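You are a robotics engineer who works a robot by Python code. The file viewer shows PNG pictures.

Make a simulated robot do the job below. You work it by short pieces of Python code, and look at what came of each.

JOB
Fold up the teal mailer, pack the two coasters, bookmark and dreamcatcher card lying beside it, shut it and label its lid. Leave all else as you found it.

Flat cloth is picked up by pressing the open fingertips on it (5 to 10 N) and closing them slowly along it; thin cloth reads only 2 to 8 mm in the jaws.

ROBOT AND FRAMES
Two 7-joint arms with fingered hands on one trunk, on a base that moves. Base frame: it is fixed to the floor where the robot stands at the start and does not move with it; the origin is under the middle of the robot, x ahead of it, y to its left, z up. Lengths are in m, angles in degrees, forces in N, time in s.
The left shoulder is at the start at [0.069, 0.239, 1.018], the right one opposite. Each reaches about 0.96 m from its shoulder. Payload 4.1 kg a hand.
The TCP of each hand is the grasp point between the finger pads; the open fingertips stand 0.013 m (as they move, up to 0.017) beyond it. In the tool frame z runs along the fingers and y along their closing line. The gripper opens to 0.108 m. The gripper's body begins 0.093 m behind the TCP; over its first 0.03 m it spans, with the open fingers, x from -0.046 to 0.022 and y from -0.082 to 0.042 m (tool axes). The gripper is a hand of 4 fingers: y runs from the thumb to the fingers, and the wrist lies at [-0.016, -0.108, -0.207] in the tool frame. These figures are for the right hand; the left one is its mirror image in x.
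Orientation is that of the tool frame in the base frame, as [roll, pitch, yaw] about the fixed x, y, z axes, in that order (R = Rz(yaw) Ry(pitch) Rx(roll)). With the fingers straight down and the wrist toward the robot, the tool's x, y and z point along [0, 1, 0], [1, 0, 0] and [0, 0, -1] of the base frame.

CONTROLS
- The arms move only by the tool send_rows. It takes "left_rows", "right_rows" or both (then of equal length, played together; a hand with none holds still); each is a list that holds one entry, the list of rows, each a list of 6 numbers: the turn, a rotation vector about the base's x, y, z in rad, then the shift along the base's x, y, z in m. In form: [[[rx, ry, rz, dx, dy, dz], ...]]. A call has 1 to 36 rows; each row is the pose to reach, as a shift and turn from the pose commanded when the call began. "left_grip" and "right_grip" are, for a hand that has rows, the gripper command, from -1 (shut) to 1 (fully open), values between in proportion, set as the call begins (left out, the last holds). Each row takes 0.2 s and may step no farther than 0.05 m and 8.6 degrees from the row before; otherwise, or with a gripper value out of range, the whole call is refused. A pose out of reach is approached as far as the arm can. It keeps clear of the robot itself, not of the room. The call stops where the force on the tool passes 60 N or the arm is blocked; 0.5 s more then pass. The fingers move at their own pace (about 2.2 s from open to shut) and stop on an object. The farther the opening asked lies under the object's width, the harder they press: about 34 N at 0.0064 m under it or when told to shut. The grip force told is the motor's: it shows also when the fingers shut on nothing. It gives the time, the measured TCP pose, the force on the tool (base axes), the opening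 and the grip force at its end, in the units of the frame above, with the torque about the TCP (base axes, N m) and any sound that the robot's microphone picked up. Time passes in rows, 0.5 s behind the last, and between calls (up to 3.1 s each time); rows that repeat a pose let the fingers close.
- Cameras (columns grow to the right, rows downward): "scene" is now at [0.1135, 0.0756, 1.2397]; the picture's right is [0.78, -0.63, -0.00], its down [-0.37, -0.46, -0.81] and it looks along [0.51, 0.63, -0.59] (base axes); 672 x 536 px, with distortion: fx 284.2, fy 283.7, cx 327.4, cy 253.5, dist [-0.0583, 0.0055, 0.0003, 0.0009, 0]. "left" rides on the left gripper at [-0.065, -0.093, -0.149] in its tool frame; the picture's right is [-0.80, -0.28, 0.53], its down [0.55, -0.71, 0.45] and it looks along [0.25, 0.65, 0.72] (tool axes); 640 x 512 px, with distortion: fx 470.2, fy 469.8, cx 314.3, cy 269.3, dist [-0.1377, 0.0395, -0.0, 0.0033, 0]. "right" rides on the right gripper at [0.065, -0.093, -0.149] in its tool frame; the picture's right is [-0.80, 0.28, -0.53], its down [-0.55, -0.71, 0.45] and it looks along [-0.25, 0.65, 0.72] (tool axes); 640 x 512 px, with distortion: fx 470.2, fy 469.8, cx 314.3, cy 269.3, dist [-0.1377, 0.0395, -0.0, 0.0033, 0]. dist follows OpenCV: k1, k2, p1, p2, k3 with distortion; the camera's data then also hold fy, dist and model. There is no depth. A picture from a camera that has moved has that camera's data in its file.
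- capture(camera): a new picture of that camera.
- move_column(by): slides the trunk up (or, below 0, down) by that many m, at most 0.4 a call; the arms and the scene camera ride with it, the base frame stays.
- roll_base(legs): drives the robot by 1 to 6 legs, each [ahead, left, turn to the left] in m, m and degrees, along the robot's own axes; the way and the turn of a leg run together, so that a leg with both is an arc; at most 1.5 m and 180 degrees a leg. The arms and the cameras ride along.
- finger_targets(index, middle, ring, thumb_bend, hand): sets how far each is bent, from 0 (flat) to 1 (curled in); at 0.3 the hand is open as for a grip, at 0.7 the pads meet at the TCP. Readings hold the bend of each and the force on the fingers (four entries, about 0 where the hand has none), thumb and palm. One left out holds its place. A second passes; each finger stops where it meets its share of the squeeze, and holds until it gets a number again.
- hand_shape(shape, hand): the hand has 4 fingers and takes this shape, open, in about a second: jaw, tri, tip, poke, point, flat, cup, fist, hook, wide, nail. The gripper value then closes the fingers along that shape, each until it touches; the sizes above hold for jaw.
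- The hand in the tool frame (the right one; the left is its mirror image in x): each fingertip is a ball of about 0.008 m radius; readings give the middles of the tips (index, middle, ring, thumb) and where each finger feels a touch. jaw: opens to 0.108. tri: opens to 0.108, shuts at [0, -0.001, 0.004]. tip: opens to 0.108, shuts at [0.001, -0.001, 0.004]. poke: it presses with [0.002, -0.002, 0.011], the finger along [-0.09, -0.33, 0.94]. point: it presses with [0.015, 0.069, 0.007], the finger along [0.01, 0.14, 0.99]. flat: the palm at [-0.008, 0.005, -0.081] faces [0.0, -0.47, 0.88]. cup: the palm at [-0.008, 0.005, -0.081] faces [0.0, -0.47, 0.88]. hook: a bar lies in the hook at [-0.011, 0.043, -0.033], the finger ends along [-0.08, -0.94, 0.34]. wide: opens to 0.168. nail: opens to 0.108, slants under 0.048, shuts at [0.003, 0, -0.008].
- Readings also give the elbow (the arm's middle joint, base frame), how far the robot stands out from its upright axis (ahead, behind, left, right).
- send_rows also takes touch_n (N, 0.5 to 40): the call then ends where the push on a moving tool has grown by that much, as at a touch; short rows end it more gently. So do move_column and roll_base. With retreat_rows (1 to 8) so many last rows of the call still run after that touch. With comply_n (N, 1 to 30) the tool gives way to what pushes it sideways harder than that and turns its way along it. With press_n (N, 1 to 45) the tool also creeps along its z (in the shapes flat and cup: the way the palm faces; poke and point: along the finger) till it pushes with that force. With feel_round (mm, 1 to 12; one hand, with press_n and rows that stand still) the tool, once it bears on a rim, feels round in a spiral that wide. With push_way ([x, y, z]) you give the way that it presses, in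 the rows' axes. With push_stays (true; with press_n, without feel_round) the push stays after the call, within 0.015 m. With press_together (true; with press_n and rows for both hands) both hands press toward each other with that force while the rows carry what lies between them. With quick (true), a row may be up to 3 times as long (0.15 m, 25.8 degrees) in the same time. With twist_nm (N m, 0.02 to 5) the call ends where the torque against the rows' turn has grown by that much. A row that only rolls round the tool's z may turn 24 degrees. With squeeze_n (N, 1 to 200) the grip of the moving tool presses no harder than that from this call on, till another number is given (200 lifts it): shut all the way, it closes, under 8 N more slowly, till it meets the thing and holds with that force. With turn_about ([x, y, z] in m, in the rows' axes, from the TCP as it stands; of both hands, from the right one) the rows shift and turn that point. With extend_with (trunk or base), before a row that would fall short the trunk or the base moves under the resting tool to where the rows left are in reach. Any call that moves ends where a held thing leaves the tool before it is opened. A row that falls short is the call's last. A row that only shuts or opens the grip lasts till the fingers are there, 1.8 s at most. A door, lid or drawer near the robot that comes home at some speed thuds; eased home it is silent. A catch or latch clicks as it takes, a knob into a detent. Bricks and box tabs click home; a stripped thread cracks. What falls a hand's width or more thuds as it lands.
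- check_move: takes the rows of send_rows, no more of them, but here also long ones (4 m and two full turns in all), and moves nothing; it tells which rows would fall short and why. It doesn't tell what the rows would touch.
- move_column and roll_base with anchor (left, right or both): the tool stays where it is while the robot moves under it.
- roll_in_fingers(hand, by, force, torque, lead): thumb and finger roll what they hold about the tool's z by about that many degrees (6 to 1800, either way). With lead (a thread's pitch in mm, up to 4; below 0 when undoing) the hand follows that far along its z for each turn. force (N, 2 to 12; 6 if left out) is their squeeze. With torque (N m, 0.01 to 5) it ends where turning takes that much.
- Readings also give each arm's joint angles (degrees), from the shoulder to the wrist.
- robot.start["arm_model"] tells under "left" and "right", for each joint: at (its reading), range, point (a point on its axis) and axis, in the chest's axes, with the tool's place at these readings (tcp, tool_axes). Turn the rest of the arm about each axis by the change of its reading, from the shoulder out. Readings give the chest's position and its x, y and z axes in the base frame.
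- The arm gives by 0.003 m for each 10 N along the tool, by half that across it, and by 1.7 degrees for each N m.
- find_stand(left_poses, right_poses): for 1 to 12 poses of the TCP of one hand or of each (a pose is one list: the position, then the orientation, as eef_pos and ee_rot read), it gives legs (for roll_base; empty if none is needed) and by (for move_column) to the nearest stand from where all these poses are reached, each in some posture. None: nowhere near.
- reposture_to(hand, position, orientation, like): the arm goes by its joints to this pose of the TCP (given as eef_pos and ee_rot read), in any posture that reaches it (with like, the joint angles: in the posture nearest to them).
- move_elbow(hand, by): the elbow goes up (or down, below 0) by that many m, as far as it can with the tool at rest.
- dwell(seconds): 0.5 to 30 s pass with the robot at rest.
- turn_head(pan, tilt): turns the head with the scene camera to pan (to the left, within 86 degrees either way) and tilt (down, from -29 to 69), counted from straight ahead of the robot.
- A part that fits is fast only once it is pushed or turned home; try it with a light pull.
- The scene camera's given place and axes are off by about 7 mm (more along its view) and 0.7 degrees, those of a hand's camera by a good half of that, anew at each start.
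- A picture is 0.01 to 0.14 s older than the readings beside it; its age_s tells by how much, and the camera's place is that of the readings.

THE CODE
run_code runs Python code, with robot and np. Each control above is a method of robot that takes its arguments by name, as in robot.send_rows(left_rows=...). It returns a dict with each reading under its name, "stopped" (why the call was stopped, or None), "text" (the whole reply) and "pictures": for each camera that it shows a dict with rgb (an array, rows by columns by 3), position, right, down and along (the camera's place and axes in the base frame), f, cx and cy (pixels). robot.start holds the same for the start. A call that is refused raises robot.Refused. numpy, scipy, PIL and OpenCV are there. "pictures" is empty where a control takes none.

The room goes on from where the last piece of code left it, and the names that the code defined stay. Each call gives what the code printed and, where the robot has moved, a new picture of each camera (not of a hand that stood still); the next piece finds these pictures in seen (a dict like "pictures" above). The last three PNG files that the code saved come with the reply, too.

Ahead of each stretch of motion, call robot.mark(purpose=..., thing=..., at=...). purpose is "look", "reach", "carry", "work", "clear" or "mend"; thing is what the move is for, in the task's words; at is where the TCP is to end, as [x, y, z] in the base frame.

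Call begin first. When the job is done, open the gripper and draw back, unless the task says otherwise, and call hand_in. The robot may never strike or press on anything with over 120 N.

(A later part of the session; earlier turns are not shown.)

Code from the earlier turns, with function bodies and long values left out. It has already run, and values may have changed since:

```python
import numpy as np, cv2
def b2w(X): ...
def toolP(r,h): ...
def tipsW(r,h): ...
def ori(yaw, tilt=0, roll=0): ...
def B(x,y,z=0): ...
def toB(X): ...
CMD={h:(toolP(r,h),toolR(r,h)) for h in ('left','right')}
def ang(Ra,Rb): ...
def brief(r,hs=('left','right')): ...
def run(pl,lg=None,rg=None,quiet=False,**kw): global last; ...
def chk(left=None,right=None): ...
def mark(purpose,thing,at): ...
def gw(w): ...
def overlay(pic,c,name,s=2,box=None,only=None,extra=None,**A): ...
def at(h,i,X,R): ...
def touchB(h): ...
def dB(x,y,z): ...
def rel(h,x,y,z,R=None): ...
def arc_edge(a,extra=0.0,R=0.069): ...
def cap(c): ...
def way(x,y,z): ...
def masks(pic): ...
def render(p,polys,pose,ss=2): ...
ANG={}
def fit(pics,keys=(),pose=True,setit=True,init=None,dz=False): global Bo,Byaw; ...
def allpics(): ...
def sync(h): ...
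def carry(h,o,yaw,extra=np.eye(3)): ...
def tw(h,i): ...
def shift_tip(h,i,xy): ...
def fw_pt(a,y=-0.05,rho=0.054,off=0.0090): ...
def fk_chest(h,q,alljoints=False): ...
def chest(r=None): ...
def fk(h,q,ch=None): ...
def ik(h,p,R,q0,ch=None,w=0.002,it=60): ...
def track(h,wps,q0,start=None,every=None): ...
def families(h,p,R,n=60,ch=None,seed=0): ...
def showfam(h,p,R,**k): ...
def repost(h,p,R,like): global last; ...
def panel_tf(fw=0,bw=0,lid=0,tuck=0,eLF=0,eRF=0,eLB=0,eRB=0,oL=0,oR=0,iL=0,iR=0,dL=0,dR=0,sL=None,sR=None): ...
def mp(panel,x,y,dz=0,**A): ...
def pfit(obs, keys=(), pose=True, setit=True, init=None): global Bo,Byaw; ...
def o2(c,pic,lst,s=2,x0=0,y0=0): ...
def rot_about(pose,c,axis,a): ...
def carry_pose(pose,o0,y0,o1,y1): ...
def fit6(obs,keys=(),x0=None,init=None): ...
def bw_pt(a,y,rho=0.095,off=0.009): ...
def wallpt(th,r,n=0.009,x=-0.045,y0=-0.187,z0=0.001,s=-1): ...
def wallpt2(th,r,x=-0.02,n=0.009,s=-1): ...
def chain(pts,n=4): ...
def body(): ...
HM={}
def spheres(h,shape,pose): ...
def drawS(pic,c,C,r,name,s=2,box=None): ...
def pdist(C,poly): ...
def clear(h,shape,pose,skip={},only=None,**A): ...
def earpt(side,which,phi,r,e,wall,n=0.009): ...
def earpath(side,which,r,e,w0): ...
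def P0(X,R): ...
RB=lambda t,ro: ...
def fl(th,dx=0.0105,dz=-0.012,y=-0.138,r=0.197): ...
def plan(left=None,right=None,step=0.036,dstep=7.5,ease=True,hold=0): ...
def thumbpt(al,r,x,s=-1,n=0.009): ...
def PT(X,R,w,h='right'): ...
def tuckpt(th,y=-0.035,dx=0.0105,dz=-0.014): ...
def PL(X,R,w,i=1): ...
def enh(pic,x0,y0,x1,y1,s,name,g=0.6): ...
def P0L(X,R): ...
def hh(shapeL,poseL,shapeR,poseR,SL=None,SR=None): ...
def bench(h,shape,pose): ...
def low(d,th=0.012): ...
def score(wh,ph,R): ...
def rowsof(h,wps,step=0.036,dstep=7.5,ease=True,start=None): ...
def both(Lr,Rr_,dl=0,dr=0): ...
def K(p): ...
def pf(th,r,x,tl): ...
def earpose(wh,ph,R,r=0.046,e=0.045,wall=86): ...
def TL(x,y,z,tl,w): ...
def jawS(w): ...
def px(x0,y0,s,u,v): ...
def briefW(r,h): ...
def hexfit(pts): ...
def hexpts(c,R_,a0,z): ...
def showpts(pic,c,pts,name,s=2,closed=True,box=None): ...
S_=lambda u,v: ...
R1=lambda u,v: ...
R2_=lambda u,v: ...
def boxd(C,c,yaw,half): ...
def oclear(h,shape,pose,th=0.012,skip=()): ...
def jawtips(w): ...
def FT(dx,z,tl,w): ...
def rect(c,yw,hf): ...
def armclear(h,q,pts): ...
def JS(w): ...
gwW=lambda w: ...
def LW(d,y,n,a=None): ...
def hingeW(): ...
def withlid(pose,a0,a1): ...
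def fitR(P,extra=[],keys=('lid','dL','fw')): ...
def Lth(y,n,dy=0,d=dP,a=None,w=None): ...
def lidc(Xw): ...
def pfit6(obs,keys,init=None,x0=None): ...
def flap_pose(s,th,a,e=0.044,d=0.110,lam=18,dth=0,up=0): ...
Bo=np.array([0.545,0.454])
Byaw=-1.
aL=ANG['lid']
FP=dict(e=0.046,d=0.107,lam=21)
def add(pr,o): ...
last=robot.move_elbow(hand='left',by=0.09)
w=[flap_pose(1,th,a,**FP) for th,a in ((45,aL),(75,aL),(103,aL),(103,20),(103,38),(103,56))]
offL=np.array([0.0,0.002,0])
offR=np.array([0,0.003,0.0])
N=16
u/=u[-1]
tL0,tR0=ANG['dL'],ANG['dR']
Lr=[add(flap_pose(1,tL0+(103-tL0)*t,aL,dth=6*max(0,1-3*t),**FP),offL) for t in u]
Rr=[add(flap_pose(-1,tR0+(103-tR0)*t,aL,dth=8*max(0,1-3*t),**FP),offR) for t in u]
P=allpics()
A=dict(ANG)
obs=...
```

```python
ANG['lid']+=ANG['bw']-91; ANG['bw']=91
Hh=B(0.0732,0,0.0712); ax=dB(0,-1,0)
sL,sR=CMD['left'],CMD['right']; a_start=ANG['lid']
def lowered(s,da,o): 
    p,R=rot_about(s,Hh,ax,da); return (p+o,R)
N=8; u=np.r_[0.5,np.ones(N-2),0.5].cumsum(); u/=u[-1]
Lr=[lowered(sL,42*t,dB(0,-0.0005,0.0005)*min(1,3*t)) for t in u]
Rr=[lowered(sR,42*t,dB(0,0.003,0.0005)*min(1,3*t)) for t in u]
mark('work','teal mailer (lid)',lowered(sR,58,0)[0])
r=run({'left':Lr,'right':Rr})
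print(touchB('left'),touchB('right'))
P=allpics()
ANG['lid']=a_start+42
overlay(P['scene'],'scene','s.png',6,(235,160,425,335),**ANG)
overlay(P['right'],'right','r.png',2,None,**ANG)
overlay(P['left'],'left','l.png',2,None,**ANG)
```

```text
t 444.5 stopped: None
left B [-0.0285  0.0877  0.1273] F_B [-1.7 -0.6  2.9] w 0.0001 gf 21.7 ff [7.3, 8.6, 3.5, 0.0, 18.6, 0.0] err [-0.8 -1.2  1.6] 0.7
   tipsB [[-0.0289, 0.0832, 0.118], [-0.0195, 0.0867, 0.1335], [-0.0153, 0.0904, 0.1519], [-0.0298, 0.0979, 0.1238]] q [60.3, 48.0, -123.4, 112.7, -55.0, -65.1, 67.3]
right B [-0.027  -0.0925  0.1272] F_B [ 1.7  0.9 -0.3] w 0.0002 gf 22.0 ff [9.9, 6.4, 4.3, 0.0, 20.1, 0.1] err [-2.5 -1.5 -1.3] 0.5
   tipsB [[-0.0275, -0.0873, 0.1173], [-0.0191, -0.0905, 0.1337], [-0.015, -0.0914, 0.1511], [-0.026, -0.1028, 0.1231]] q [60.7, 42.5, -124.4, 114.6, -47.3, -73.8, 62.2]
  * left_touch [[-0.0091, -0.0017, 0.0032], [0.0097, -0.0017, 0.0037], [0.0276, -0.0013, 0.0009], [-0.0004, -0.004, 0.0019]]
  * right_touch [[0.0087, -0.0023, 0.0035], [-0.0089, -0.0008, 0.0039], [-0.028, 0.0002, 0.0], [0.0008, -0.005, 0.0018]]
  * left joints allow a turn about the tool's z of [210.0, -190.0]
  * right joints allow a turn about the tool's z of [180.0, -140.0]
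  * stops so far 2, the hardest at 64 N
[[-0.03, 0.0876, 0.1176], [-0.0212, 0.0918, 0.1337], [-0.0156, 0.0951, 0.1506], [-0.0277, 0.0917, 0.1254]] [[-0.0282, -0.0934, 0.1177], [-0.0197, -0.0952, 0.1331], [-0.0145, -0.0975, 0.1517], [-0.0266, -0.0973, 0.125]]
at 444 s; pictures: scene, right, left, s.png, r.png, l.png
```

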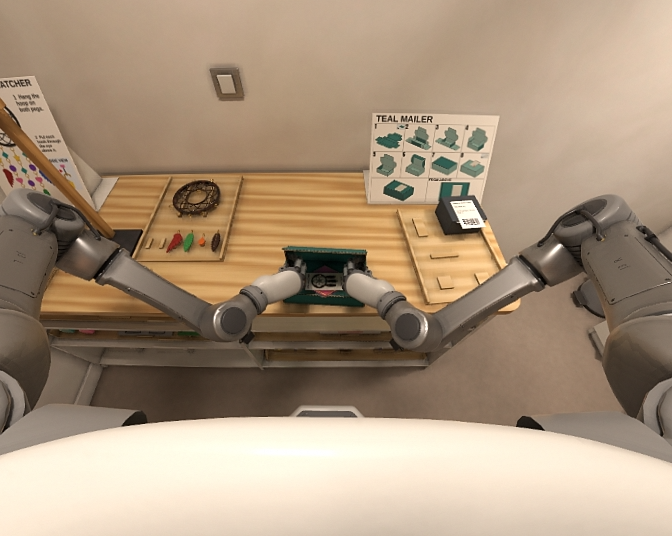

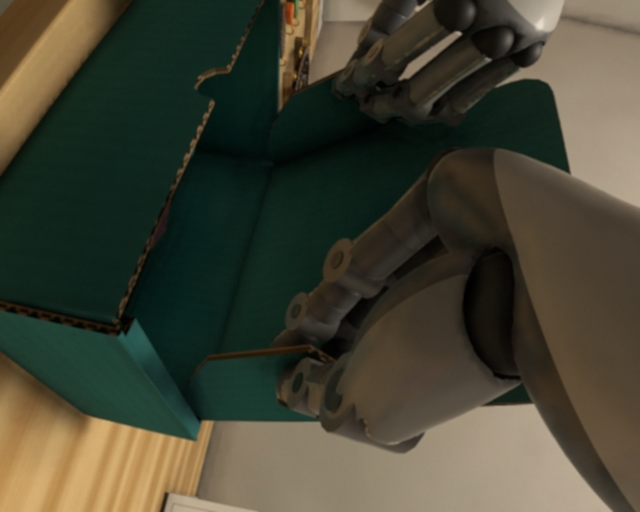

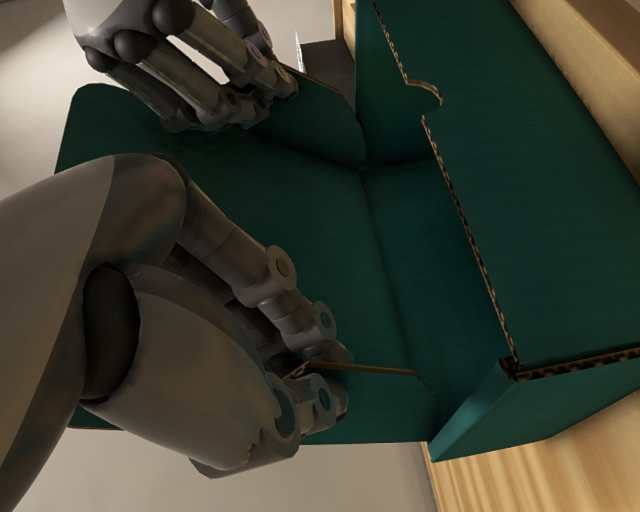

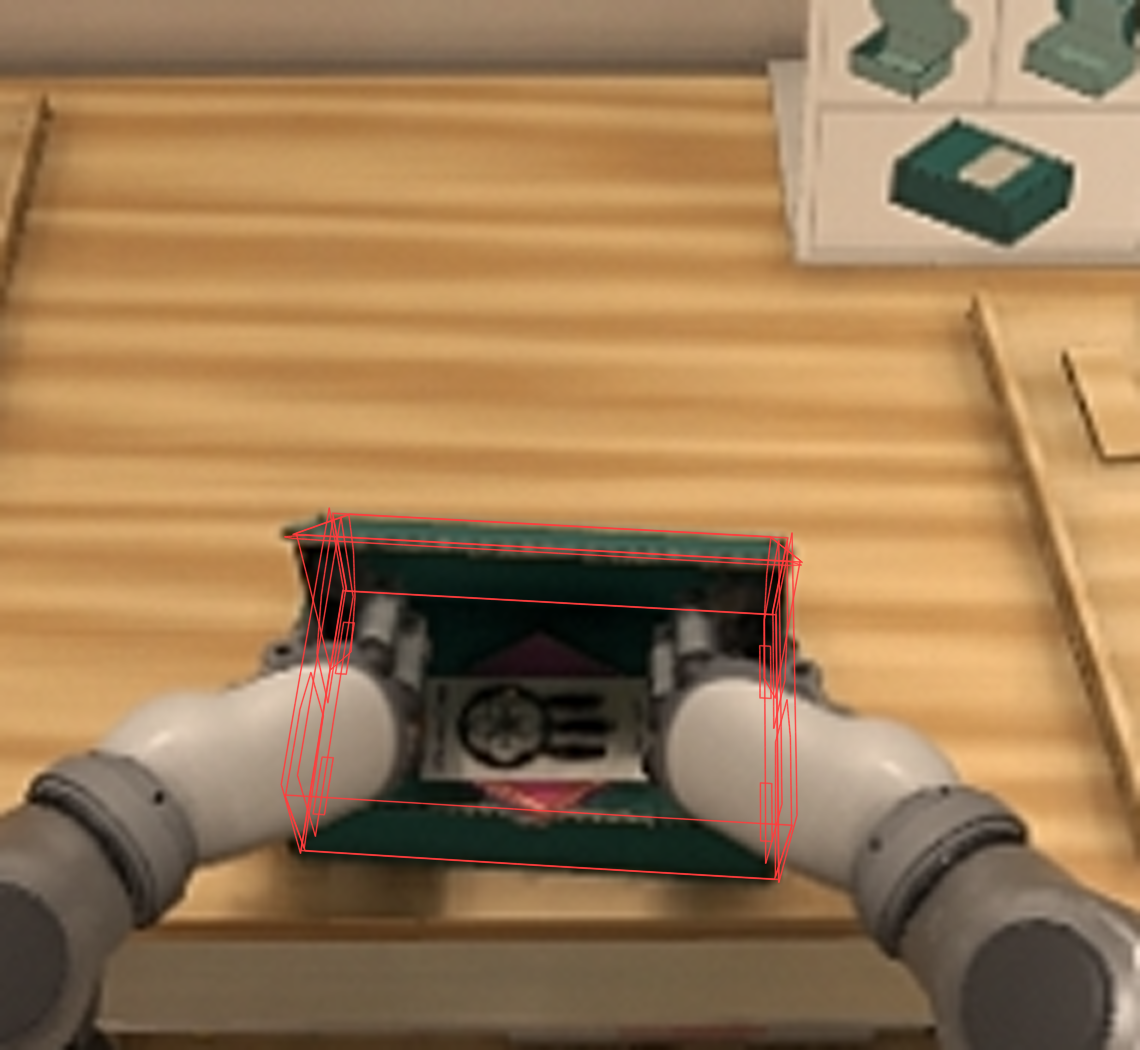

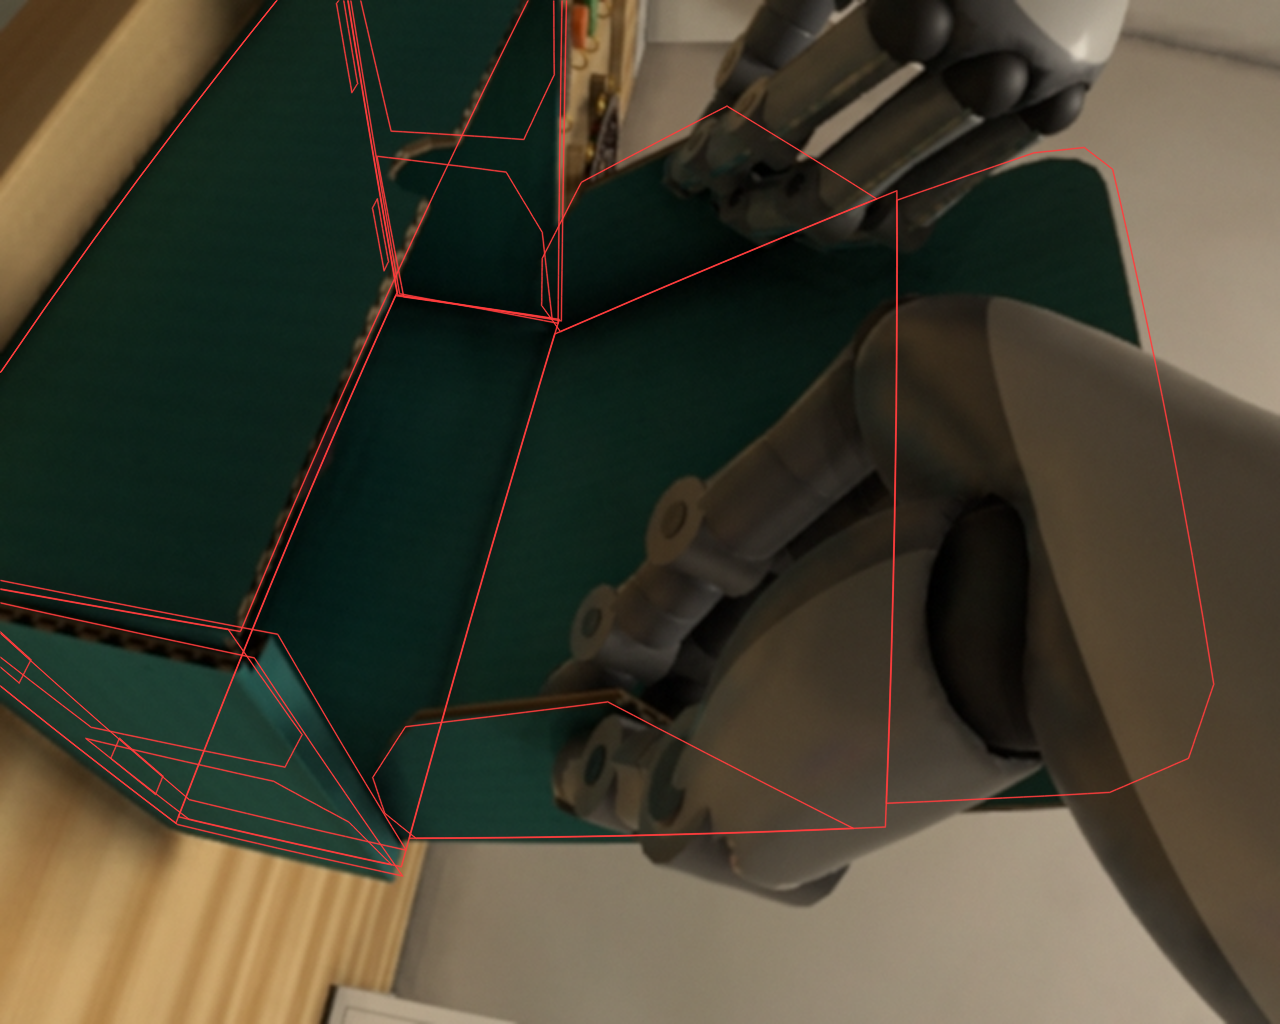

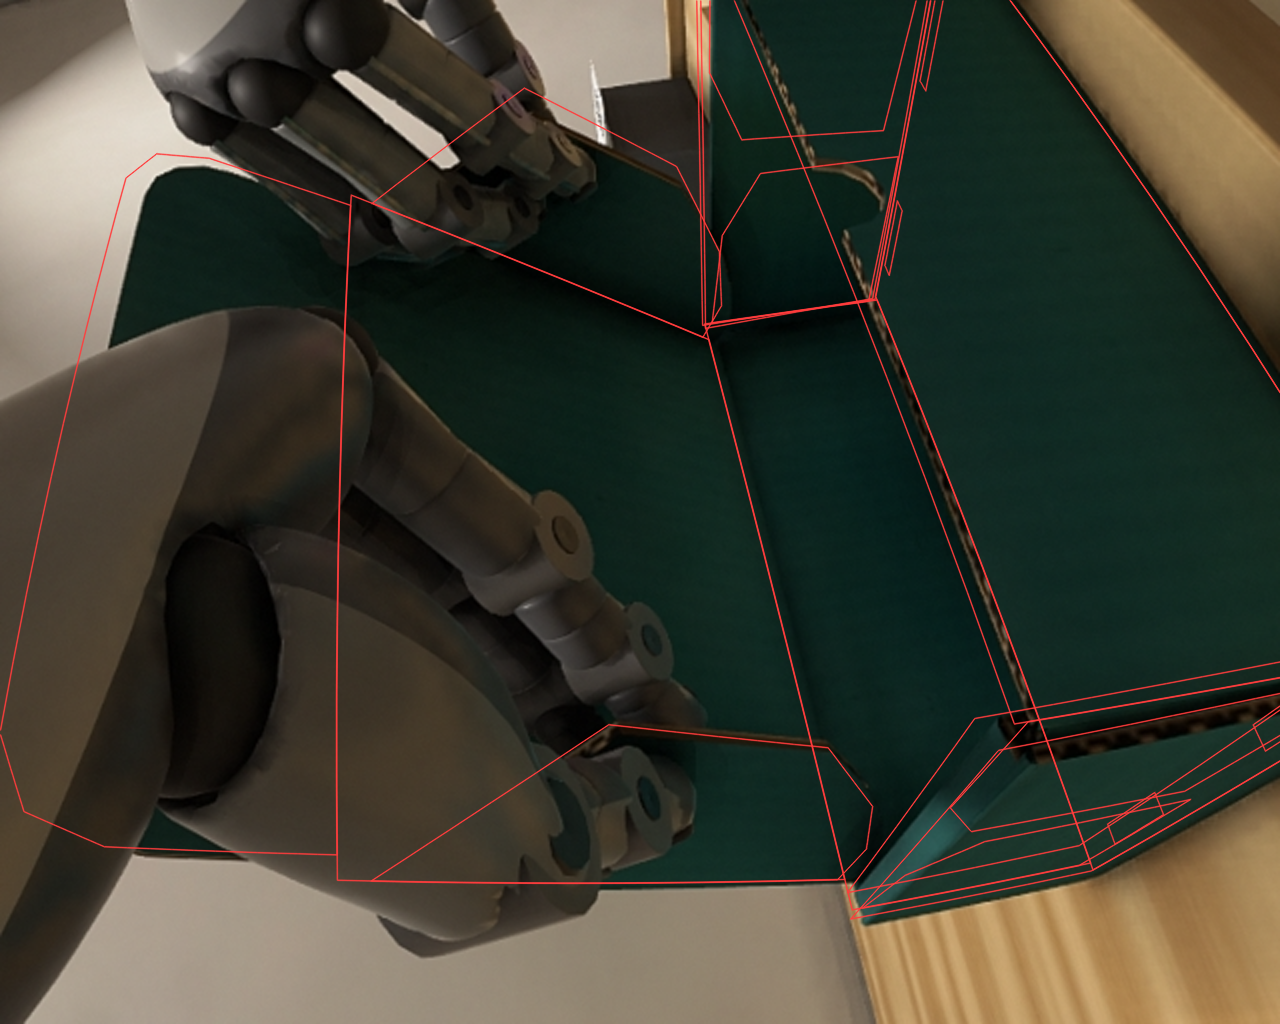

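```python
eL=toolP(last,'left')-CMD['left'][0]; eR=toolP(last,'right')-CMD['right'][0]
oL_=dB(0,-0.0005,0.0); oR_=dB(0,0.003,0.0015)
for da in (56,60,63):
    for h,s0,o,e in (('left',sL,oL_,eL),('right',sR,oR_,eR)):
        pr=lowered(s0,da,o+e)
        print(da,h,toB(pr[0]).round(3),low(clear(h,JS(0.002),pr,only=('fw','oL','oR','iL','iR'),lid=a_start+da),0.02),low(clear(h,JS(0.028),pr,only=('fw','oL','oR','iL','iR'),lid=a_start+da),0.02))
print(ANG, Bo, Byaw)
```

```text
56 left [-0.039  0.088  0.101] {'oL': (0.0172, 39), 'iL': (0.0167, 39)} {'oL': (0.0159, 36), 'iL': (0.0157, 36)}
56 right [-0.038 -0.092  0.103] {'oR': (0.0195, 39), 'iR': (0.0192, 37)} {'oR': (0.0185, 36), 'iR': (0.0195, 36)}
60 left [-0.04   0.088  0.093] {'fw': (0.0104, 41), 'oL': (0.008, 39), 'iL': (0.0072, 39)} {'fw': (0.0106, 41), 'oL': (0.0074, 38), 'iL': (0.008, 36)}
60 right [-0.04  -0.092  0.095] {'fw': (0.0139, 41), 'oR': (0.0102, 39), 'iR': (0.0107, 38)} {'fw': (0.0155, 42), 'oR': (0.0109, 36), 'iR': (0.0122, 36)}
63 left [-0.041  0.088  0.087] {'fw': (0.0026, 42), 'oL': (0.0007, 41), 'iL': (0.0, 39)} {'fw': (0.0032, 42), 'oL': (0.0003, 41), 'iL': (0.0023, 36)}
63 right [-0.041 -0.092  0.089] {'fw': (0.0064, 41), 'oR': (0.0031, 39), 'iR': (0.0042, 38)} {'fw': (0.0085, 42), 'oR': (0.005, 37), 'iR': (0.007, 36)}
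{'fw': 85.3, 'eLF': 90, 'bw': 91, 'lid': 38.783868770571935, 'dL': 102.58121143511912, 'dR': 94.35018911508854, 'eLB': 90, 'eRB': 90, 'tuck': -3, 'iR': 180, 'sR': 90, 'eRF': 90, 'oR': 90, 'oL': 90, 'iL': 180, 'sL': 90} [0.5468 0.4574] -3.0614692327176627
at 444 s; pictures: none, as the robot has not moved
```

```python
Lr=[lowered(sL,42+17*t,oL_) for t in (0.2,0.5,0.8,1)]; Rr=[lowered(sR,42+17*t,oR_) for t in (0.2,0.5,0.8,1)]
r=run({'left':Lr,'right':Rr})
if last['stopped'] is None:
    eL_,eR_=CMD['left'],CMD['right']
    def backz(pr,b,o=0): return (pr[0]-b*pr[1][:,2]+o,pr[1])
    Lr=[eL_]*3+[backz(eL_,b) for b in (0.008,0.024,0.042,0.052)]; Rr=[eR_]*3+[backz(eR_,b) for b in (0.008,0.024,0.042,0.052)]
    mark('clear','teal mailer (dust flaps)',Rr[-1][0])
    r=run({'left':Lr,'right':Rr},lg=gw(0.028),rg=gwW(0.028))
P=allpics()
ANG['lid']=48; ANG['dL']=ANG['dR']=89
overlay(P['scene'],'scene','s.png',6,(235,180,425,345),**ANG)
overlay(P['right'],'right','r.png',2,None,**ANG)
overlay(P['left'],'left','l.png',2,None,**ANG)
```

```text
t 445.8 stopped: None
left B [-0.0394  0.0874  0.0956] F_B [-0.6 -1.2  1.1] w 0.0001 gf 21.7 ff [6.9, 8.4, 3.5, 0.1, 17.8, 0.1] err [-0.4 -1.5  2.2] 0.6
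   tipsB [[-0.037, 0.0829, 0.0865], [-0.0327, 0.0865, 0.1042], [-0.0342, 0.0902, 0.123], [-0.0396, 0.0976, 0.0918]] q [51.4, 40.9, -123.7, 98.2, -70.3, -78.0, 67.3]
right B [-0.0376 -0.0931  0.0985] F_B [0.6 0.4 0.5] w 0.0002 gf 21.4 ff [10.7, 5.9, 4.0, 0.0, 20.1, 0.1] err [-0.8 -2.2  0.1] 0.5
   tipsB [[-0.0352, -0.0879, 0.0889], [-0.0319, -0.0911, 0.107], [-0.0331, -0.092, 0.1249], [-0.0355, -0.1034, 0.0949]] q [50.5, 36.5, -123.2, 100.4, -63.0, -83.1, 59.2]
  * left_touch [[-0.0097, -0.0017, 0.0039], [0.0093, -0.002, 0.0038], [0.0272, -0.0024, 0.0003], [-0.0018, -0.0052, 0.0016]]
  * right_touch [[0.0098, -0.0013, 0.0042], [-0.0097, -0.001, 0.0046], [-0.028, 0.0001, -0.0001], [0.0009, -0.0053, 0.0036]]
  * left joints allow a turn about the tool's z of [190.0, -130.0]
  * right joints allow a turn about the tool's z of [140.0, -190.0]
  * stops so far 2, the hardest at 64 N
t 448.8 stopped: None
left B [-0.0897  0.0824  0.1046] F_B [ 0.4 -0.3 -0.4] w 0.0288 gf 0.1 ff [0.0, 0.1, 0.1, 0.1, 0.0, 0.0] err [ 0.1 -2.   1.2] 0.4
   tipsB [[-0.0842, 0.0602, 0.0991], [-0.0813, 0.0631, 0.1175], [-0.0821, 0.0678, 0.1352], [-0.0892, 0.1041, 0.1009]] q [48.1, 41.3, -124.7, 104.2, -72.2, -82.2, 60.9]
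right B [-0.0892 -0.0887  0.108 ] F_B [-0.5  0.2  0.3] w 0.0284 gf 0.0 ff [0.1, 0.1, 0.0, 0.0, 0.0, 0.0] err [-1.4 -1.6 -0.3] 0.5
   tipsB [[-0.0845, -0.0657, 0.1024], [-0.0813, -0.069, 0.1204], [-0.0825, -0.0726, 0.1379], [-0.089, -0.1112, 0.1041]] q [47.2, 35.8, -124.1, 105.9, -65.1, -87.9, 53.0]
  * left joints allow a turn about the tool's z of [190.0, -140.0]
  * right joints allow a turn about the tool's z of [140.0, -190.0]
  * stops so far 2, the hardest at 64 N
at 449 s; pictures: scene, right, left, s.png, r.png, l.png
```

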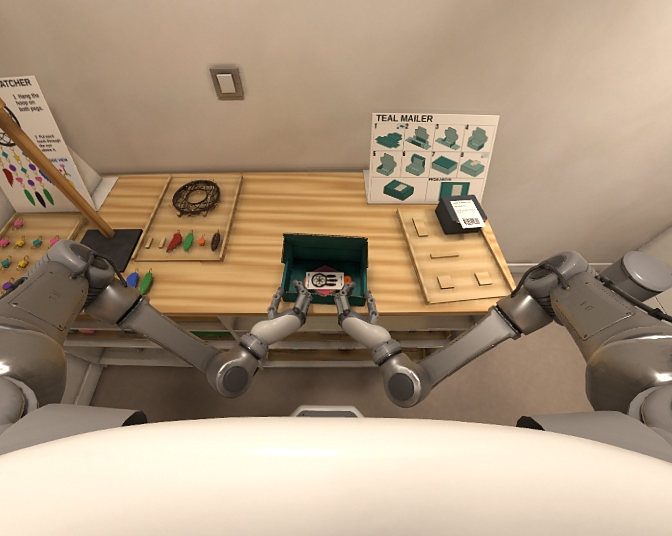

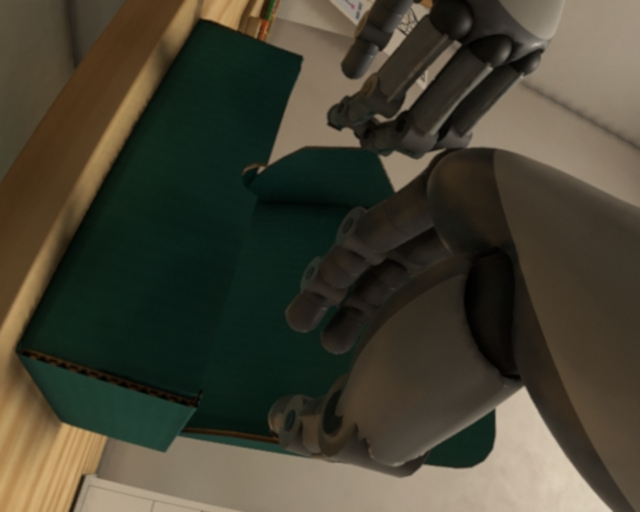

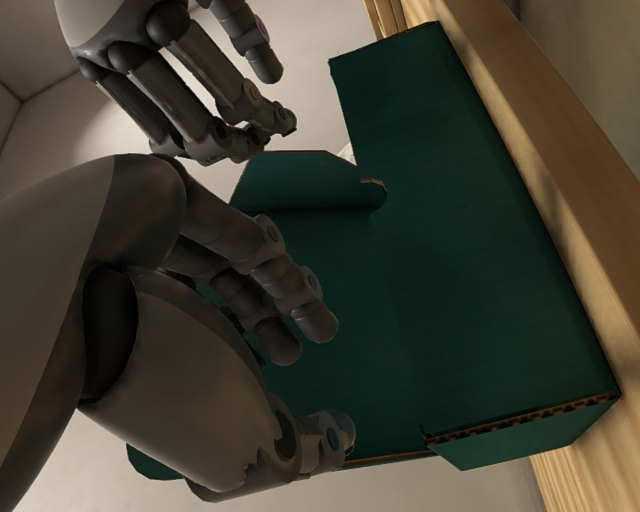

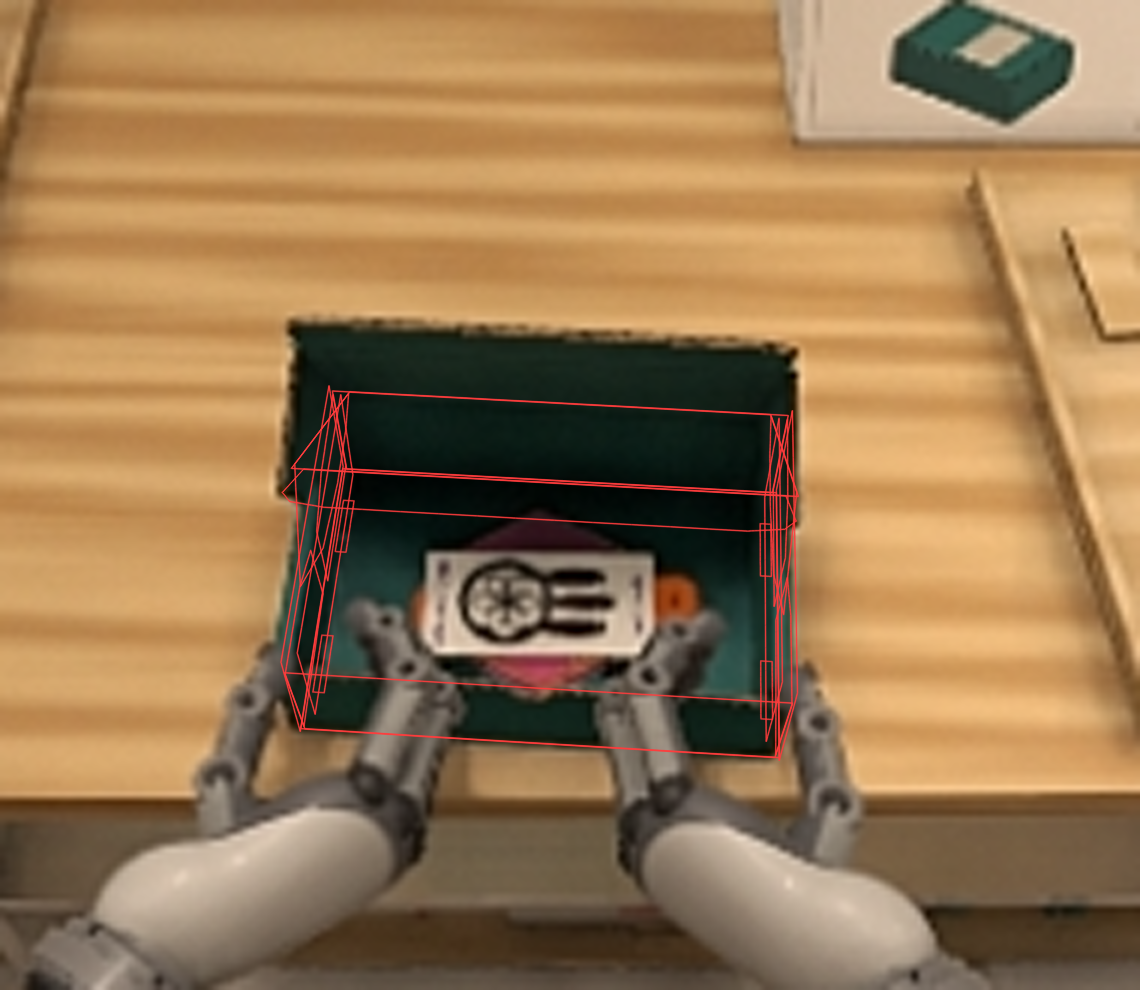

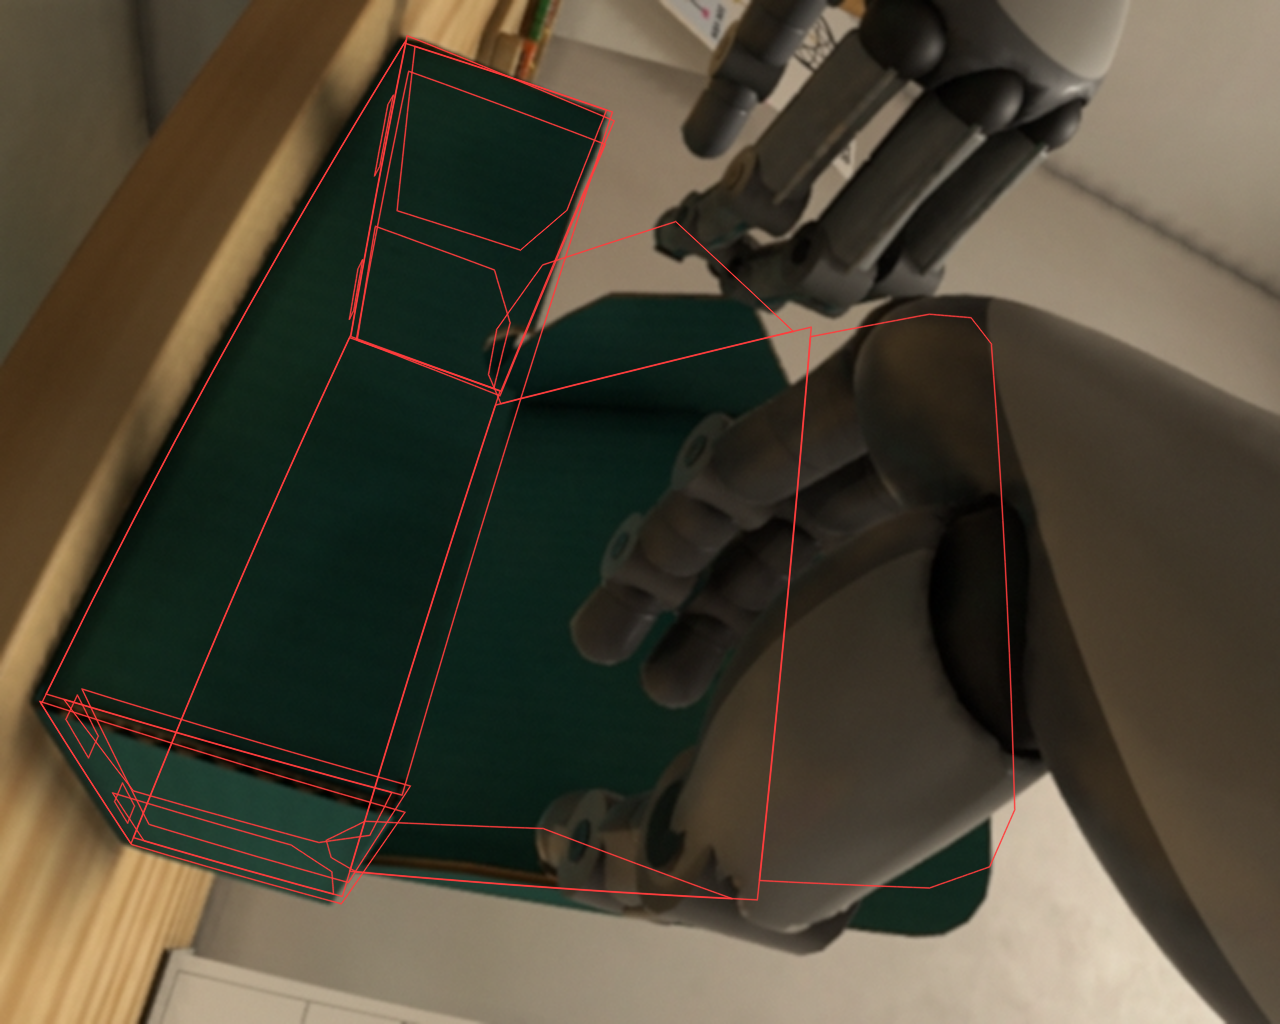

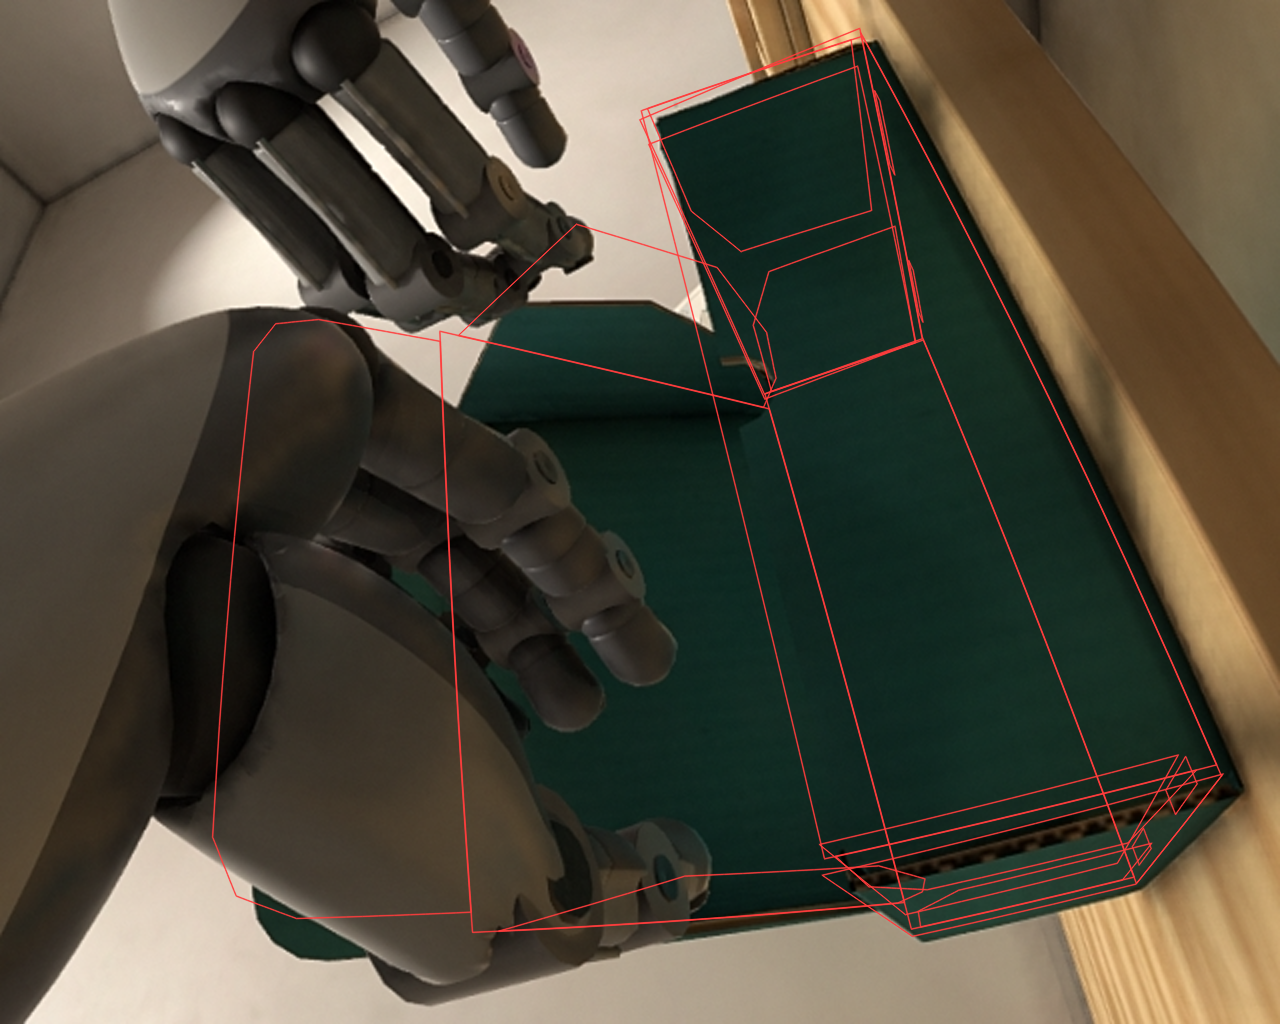

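```python
obs=o2('right',P['right'],[('fw',(-0.1435,0.111),(604,113)),('fw',(-0.1435,-0.111),(401,785)),('base',(-0.0755,-0.114,-0.001),(36,700)),('base',(-0.0755,0.114,-0.001),(402,40)),('base',(0.076,-0.114,-0.001),(127,843)),('dL',(0.208,0.1625),(612,294)),('dL',(0.263,0.1625),(748,298)),('lid',((0.15,0.1025),(0.28,0.1025)),(640,410)),('lid',((0.15,-0.1025),(0.28,-0.1025)),(520,900)),('tuck',((0.353,-0.07),(0.353,0.07)),(990,840))])
obs+=o2('left',P['left'],[('fw',(-0.1435,-0.111),(657,120)),('base',(-0.0755,0.114,-0.001),(1243,790)),('base',(-0.0755,-0.114,-0.001),(880,42)),('base',(0.076,0.114,-0.001),(1140,890)),('dR',(0.208,-0.1625),(652,302)),('dR',(0.263,-0.1625),(515,304)),('lid',((0.15,-0.1025),(0.28,-0.1025)),(600,420)),('lid',((0.15,0.1025),(0.28,0.1025)),(750,930))])
obs+=o2('scene',P['scene'],[('tuck',((0.353,-0.07),(0.353,0.07)),(400,324)),('tuck',((0.353,-0.07),(0.353,0.07)),(700,342)),('dL',(0.263,0.1625),(279,494)),('dR',(0.263,-0.1625),(798,524))],6,235,180)
pfit(obs,keys=('lid','dL','dR','tuck','fw'),init=dict(lid=30,dL=85,dR=85))
overlay(P['scene'],'scene','s.png',8,(265,220,385,315),**ANG)
enh(P['right'],120,370,300,470,7,'r.png',0.45)
enh(P['left'],330,400,520,490,7,'l.png',0.45)
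```

```text
pfit [ 0.5525  0.4588 -3.0212] {'lid': (30.1, 0.3), 'dL': (84.4, 1.1), 'dR': (84.6, 1.0), 'tuck': (-2.5, 1.4), 'fw': (83.1, 0.8)} res [ 1.5 -1.1 -0.2  0.1 -0.1 -0.8  0.  -1.4 -0.7  0.5 -0.8 -1.6  0.1 -1.3  0.1 -1.3  1.6 -1.4 -0.7  0.   1.8 -0.2 -1.2  1.9 -2.7 -1.8 -1.  -0.5 -2.4  0.1 -3.3
 -2.1 -0.5  0.1 -0.4  1.1 -0.1  0.1  1.2 -2.5 -2.6 -1.8  0.  -0.7  0.   0.6 -0.5 -0.  -0.3 -0.4 -0.3 -0.2]
at 449 s; pictures: s.png, r.png, l.png
```

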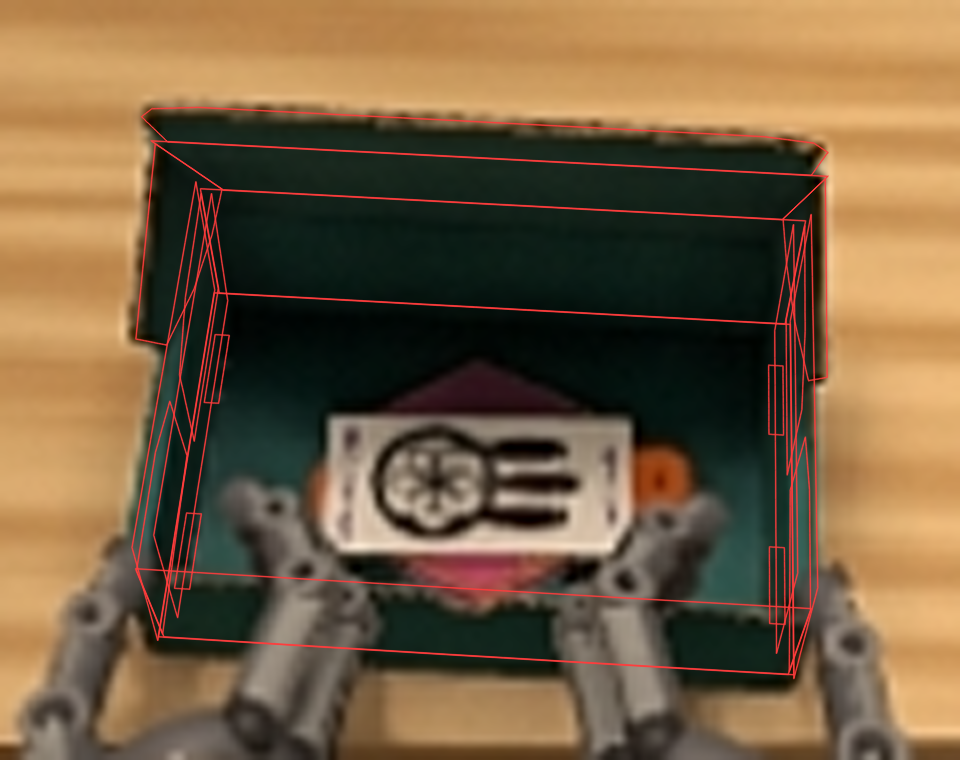

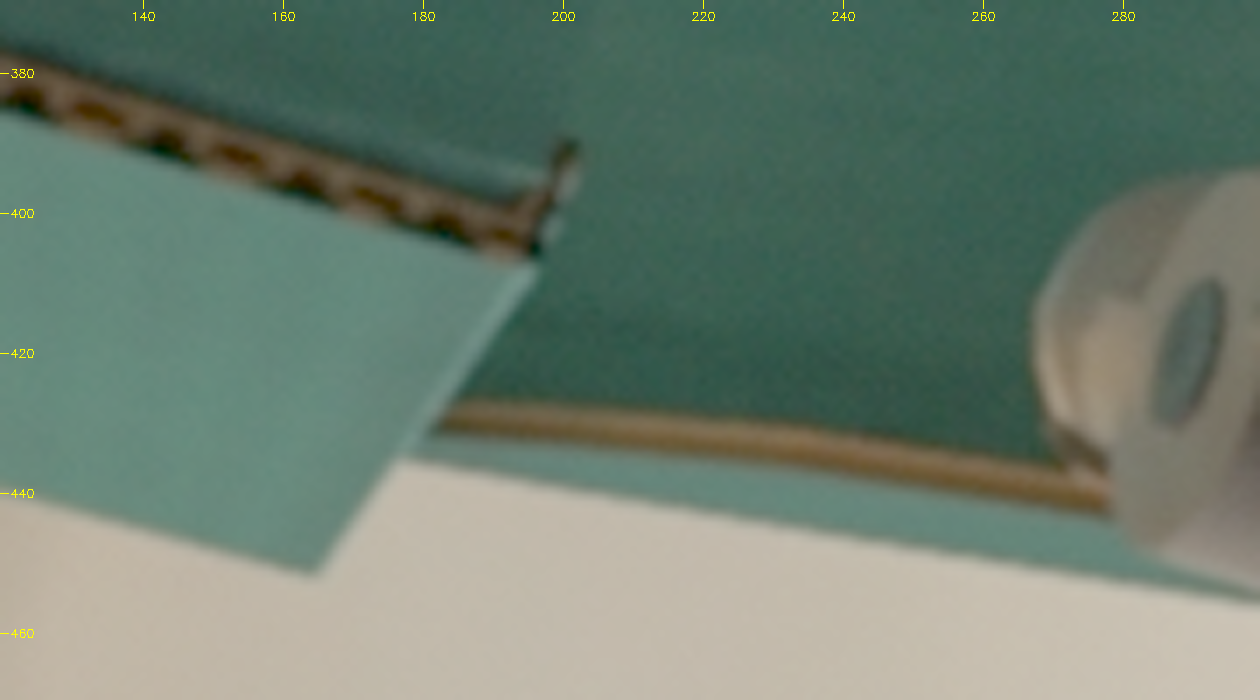

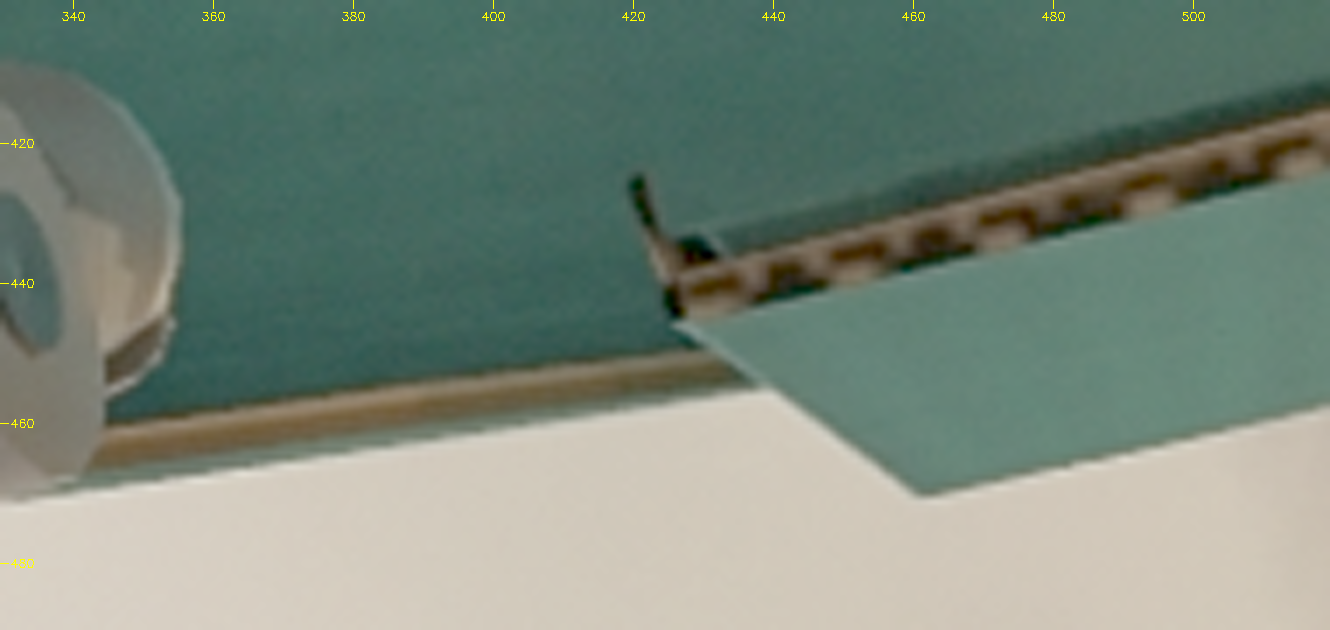

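```python
ANG['tuck']=-1
def wideS(w):
    if w<=0.108: return jawS(w)
    S=jawS(0.108).copy(); k=np.clip((S[:,2]+0.09)/0.094,0,1); n=48
    S[:n,1]+=np.sign(S[:n,1])*(w-0.108)/2*k[:n]; S[:n,2]-=0.004*k[:n]*(w-0.108)/0.012
    return S
wR=0.118; HM['W']=wideS(wR); FT=np.array([-0.005,0.0075+wR/2+0.001,0.0])
def RF(X,tilt,yaw=0): R=ori(Byaw+yaw,tilt,0); return (np.asarray(X)-R@FT,R)
wV=0.056; RV=ori(Byaw,-40,0)
def LV(x,z,y=0): return PT(B(x,y,z),RV,wV,'left')
Rend=RF(LW(0.205,-0.005,-0.026),-12)
wr=[(B(-0.125,-0.10,0.16),ori(Byaw+70,0,-55)),(B(-0.125,-0.07,0.255),ori(Byaw+40,-5,-25)),(Rend[0]+dB(-0.012,-0.01,0.018),ori(Byaw+8,-11,-4)),Rend]
Lend=LV(0.10,0.15,0.0)
wl=[(B(-0.11,0.165,0.13),ori(Byaw-72,0,62)),(B(-0.02,0.225,0.17),ori(Byaw-55,-8,30)),(B(0.11,0.16,0.175),ori(Byaw-25,-26,6)),Lend]
pl=plan(wl,wr,0.04,8.0); print(len(pl['left']))
for i,(a,b) in enumerate(zip(pl['left'],pl['right'])):
    w_=min(wR,0.028+0.07*0.2*(i+1)); kr='W' if w_>0.108 else JS(round(w_,2))
    print(i,toB(a[0]).round(3),low(clear('left',JS(wV),a),0.02),toB(b[0]).round(3),low(clear('right',kr,b),0.02),hh(JS(wV),a,kr,b)[0])
print(ang(CMD['right'][1],wr[0][1]),ang(CMD['left'][1],wl[0][1]))
track('left',wl+[LV(0.033,0.085)],last['left_joint angles'],start=CMD['left']);
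track('right',wr+[RF(B(-0.12,0,0.083),5),RF(B(-0.098,0,0.042),8),RF(B(-0.075,0,0.081),8)],last['right_joint angles'],start=CMD['right'])
chk(left=wl+[LV(0.033,0.085)],right=wr+[RF(B(-0.12,0,0.083),5),RF(B(-0.098,0,0.042),8)])
```

```text
19
0 [-0.101  0.1    0.108] {} [-0.099 -0.091  0.114] {} 0.052
1 [-0.107  0.133  0.118] {} [-0.109 -0.095  0.126] {} 0.082
2 [-0.11   0.159  0.127] {} [-0.118 -0.098  0.138] {} 0.106
3 [-0.108  0.176  0.136] {} [-0.124 -0.1    0.151] {} 0.121
4 [-0.095  0.193  0.146] {} [-0.125 -0.1    0.164] {} 0.132
5 [-0.074  0.207  0.156] {} [-0.125 -0.098  0.179] {} 0.14
6 [-0.05   0.218  0.164] {} [-0.125 -0.095  0.195] {} 0.149
7 [-0.027  0.224  0.169] {} [-0.125 -0.09   0.212] {} 0.159
8 [-0.006  0.224  0.171] {} [-0.125 -0.084  0.227] {} 0.166
9 [0.021 0.219 0.172] {} [-0.125 -0.078  0.241] {'tuck': (0.0193, 24)} 0.15
10 [0.049 0.21  0.173] {} [-0.125 -0.072  0.252] {'tuck': (0.0185, 24)} 0.13
11 [0.075 0.197 0.174] {} [-0.124 -0.065  0.261] {'tuck': (0.0194, 24)} 0.118
12 [0.096 0.181 0.175] {} [-0.12  -0.055  0.27 ] {'tuck': (0.0197, 12)} 0.111
13 [0.109 0.163 0.175] {} [-0.114 -0.044  0.279] {'tuck': (0.0186, 12)} 0.107
14 [0.114 0.141 0.173] {} [-0.106 -0.032  0.285] {'tuck': (0.0183, 0)} 0.098
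15 [0.119 0.108 0.165] {} [-0.098 -0.021  0.29 ] {'tuck': (0.0187, 0)} 0.092
16 [0.124 0.067 0.152] {} [-0.09  -0.011  0.292] {} 0.094
17 [0.127 0.021 0.138] {} [-0.081 -0.004  0.284] {'tuck': (0.0162, 0)} 0.108
18 [ 0.129 -0.003  0.13 ] {} [-0.076  0.     0.275] {'tuck': (0.0148, 0)} 0.118
28.248543039169114 22.238555451582183
[-0.11   0.165  0.13 ] [  54.   56. -127.  124.  -54.  -75.   55.] err 0.0000 elbow [0.34 0.95 1.23] wrist [0.25 0.69 1.04]
[-0.02   0.225  0.17 ] [  76.   68. -121.  129.   -1.  -50.   61.] err 0.0000 elbow [0.35 0.97 1.36] wrist [0.42 0.7  1.17]
[0.11  0.16  0.175] [  94.   42. -118.   94.   84.  -43.   47.] err 0.0000 elbow [0.46 0.8  1.41] wrist [0.66 0.61 1.21]
[ 0.129 -0.003  0.13 ] [  86.   14. -106.   54.  110.  -63.   49.] err 0.0001 elbow [0.48 0.64 1.31] wrist [0.73 0.46 1.16]
[ 0.062 -0.003  0.065] [  85.   17. -114.   71.  103.  -51.   63.] err 0.0000 elbow [0.48 0.66 1.31] wrist [0.67 0.47 1.09]
[-0.125 -0.1    0.16 ] [  49.   39. -115.  133.  -35.  -93.   40.] err 0.0000 elbow [0.36 0.02 1.14] wrist [0.23 0.33 1.09]
[-0.125 -0.07   0.255] [  58.   31.  -85.  144.   21. -115.   66.] err 0.0134 elbow [0.42 0.09 1.18] wrist [0.32 0.41 1.25]
[-0.088 -0.01   0.293] [  64.   28.  -67.  135.   49. -115.  100.] err 0.0000 elbow [0.45 0.12 1.22] wrist [0.4  0.45 1.32]
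[-0.076 -0.     0.275] [  61.   27.  -67.  132.   46. -113.  105.] err 0.0000 elbow [0.44 0.12 1.2 ] wrist [0.41 0.45 1.3 ]
[-0.187  0.005  0.077] [  47.   18. -108.  123.    0. -111.  122.] err 0.0000 elbow [0.37 0.15 1.08] wrist [0.24 0.46 1.07]
[-0.165  0.005  0.033] [  46.   18. -111.  115.   -4. -104.  124.] err 0.0000 elbow [0.36 0.15 1.08] wrist [0.25 0.46 1.02]
[-0.142  0.005  0.072] [  49.   20. -107.  119.   -0. -106.  121.] err 0.0000 elbow [0.38 0.14 1.1 ] wrist [0.27 0.46 1.06]
right hand would fall short: row 11, 12, 13, 14, 15, 16, 17, 18, 19, 20, 21 (row 11: the arm would meet the robot's body; short by 0.005 m and 3.0 degrees; another posture of the arm reaches the last pose; with extend_with the robot looks for a place from which the rows are in reach)
left fingertips at the last pose, as now bent (base frame): [[0.41, 0.648, 0.849], [0.404, 0.666, 0.849], [0.401, 0.683, 0.852], [0.376, 0.647, 0.878]]
right fingertips at the last pose, as now bent (base frame): [[0.196, 0.599, 0.831], [0.202, 0.581, 0.831], [0.207, 0.565, 0.835], [0.158, 0.575, 0.826]]
at 449 s; pictures: scene
```

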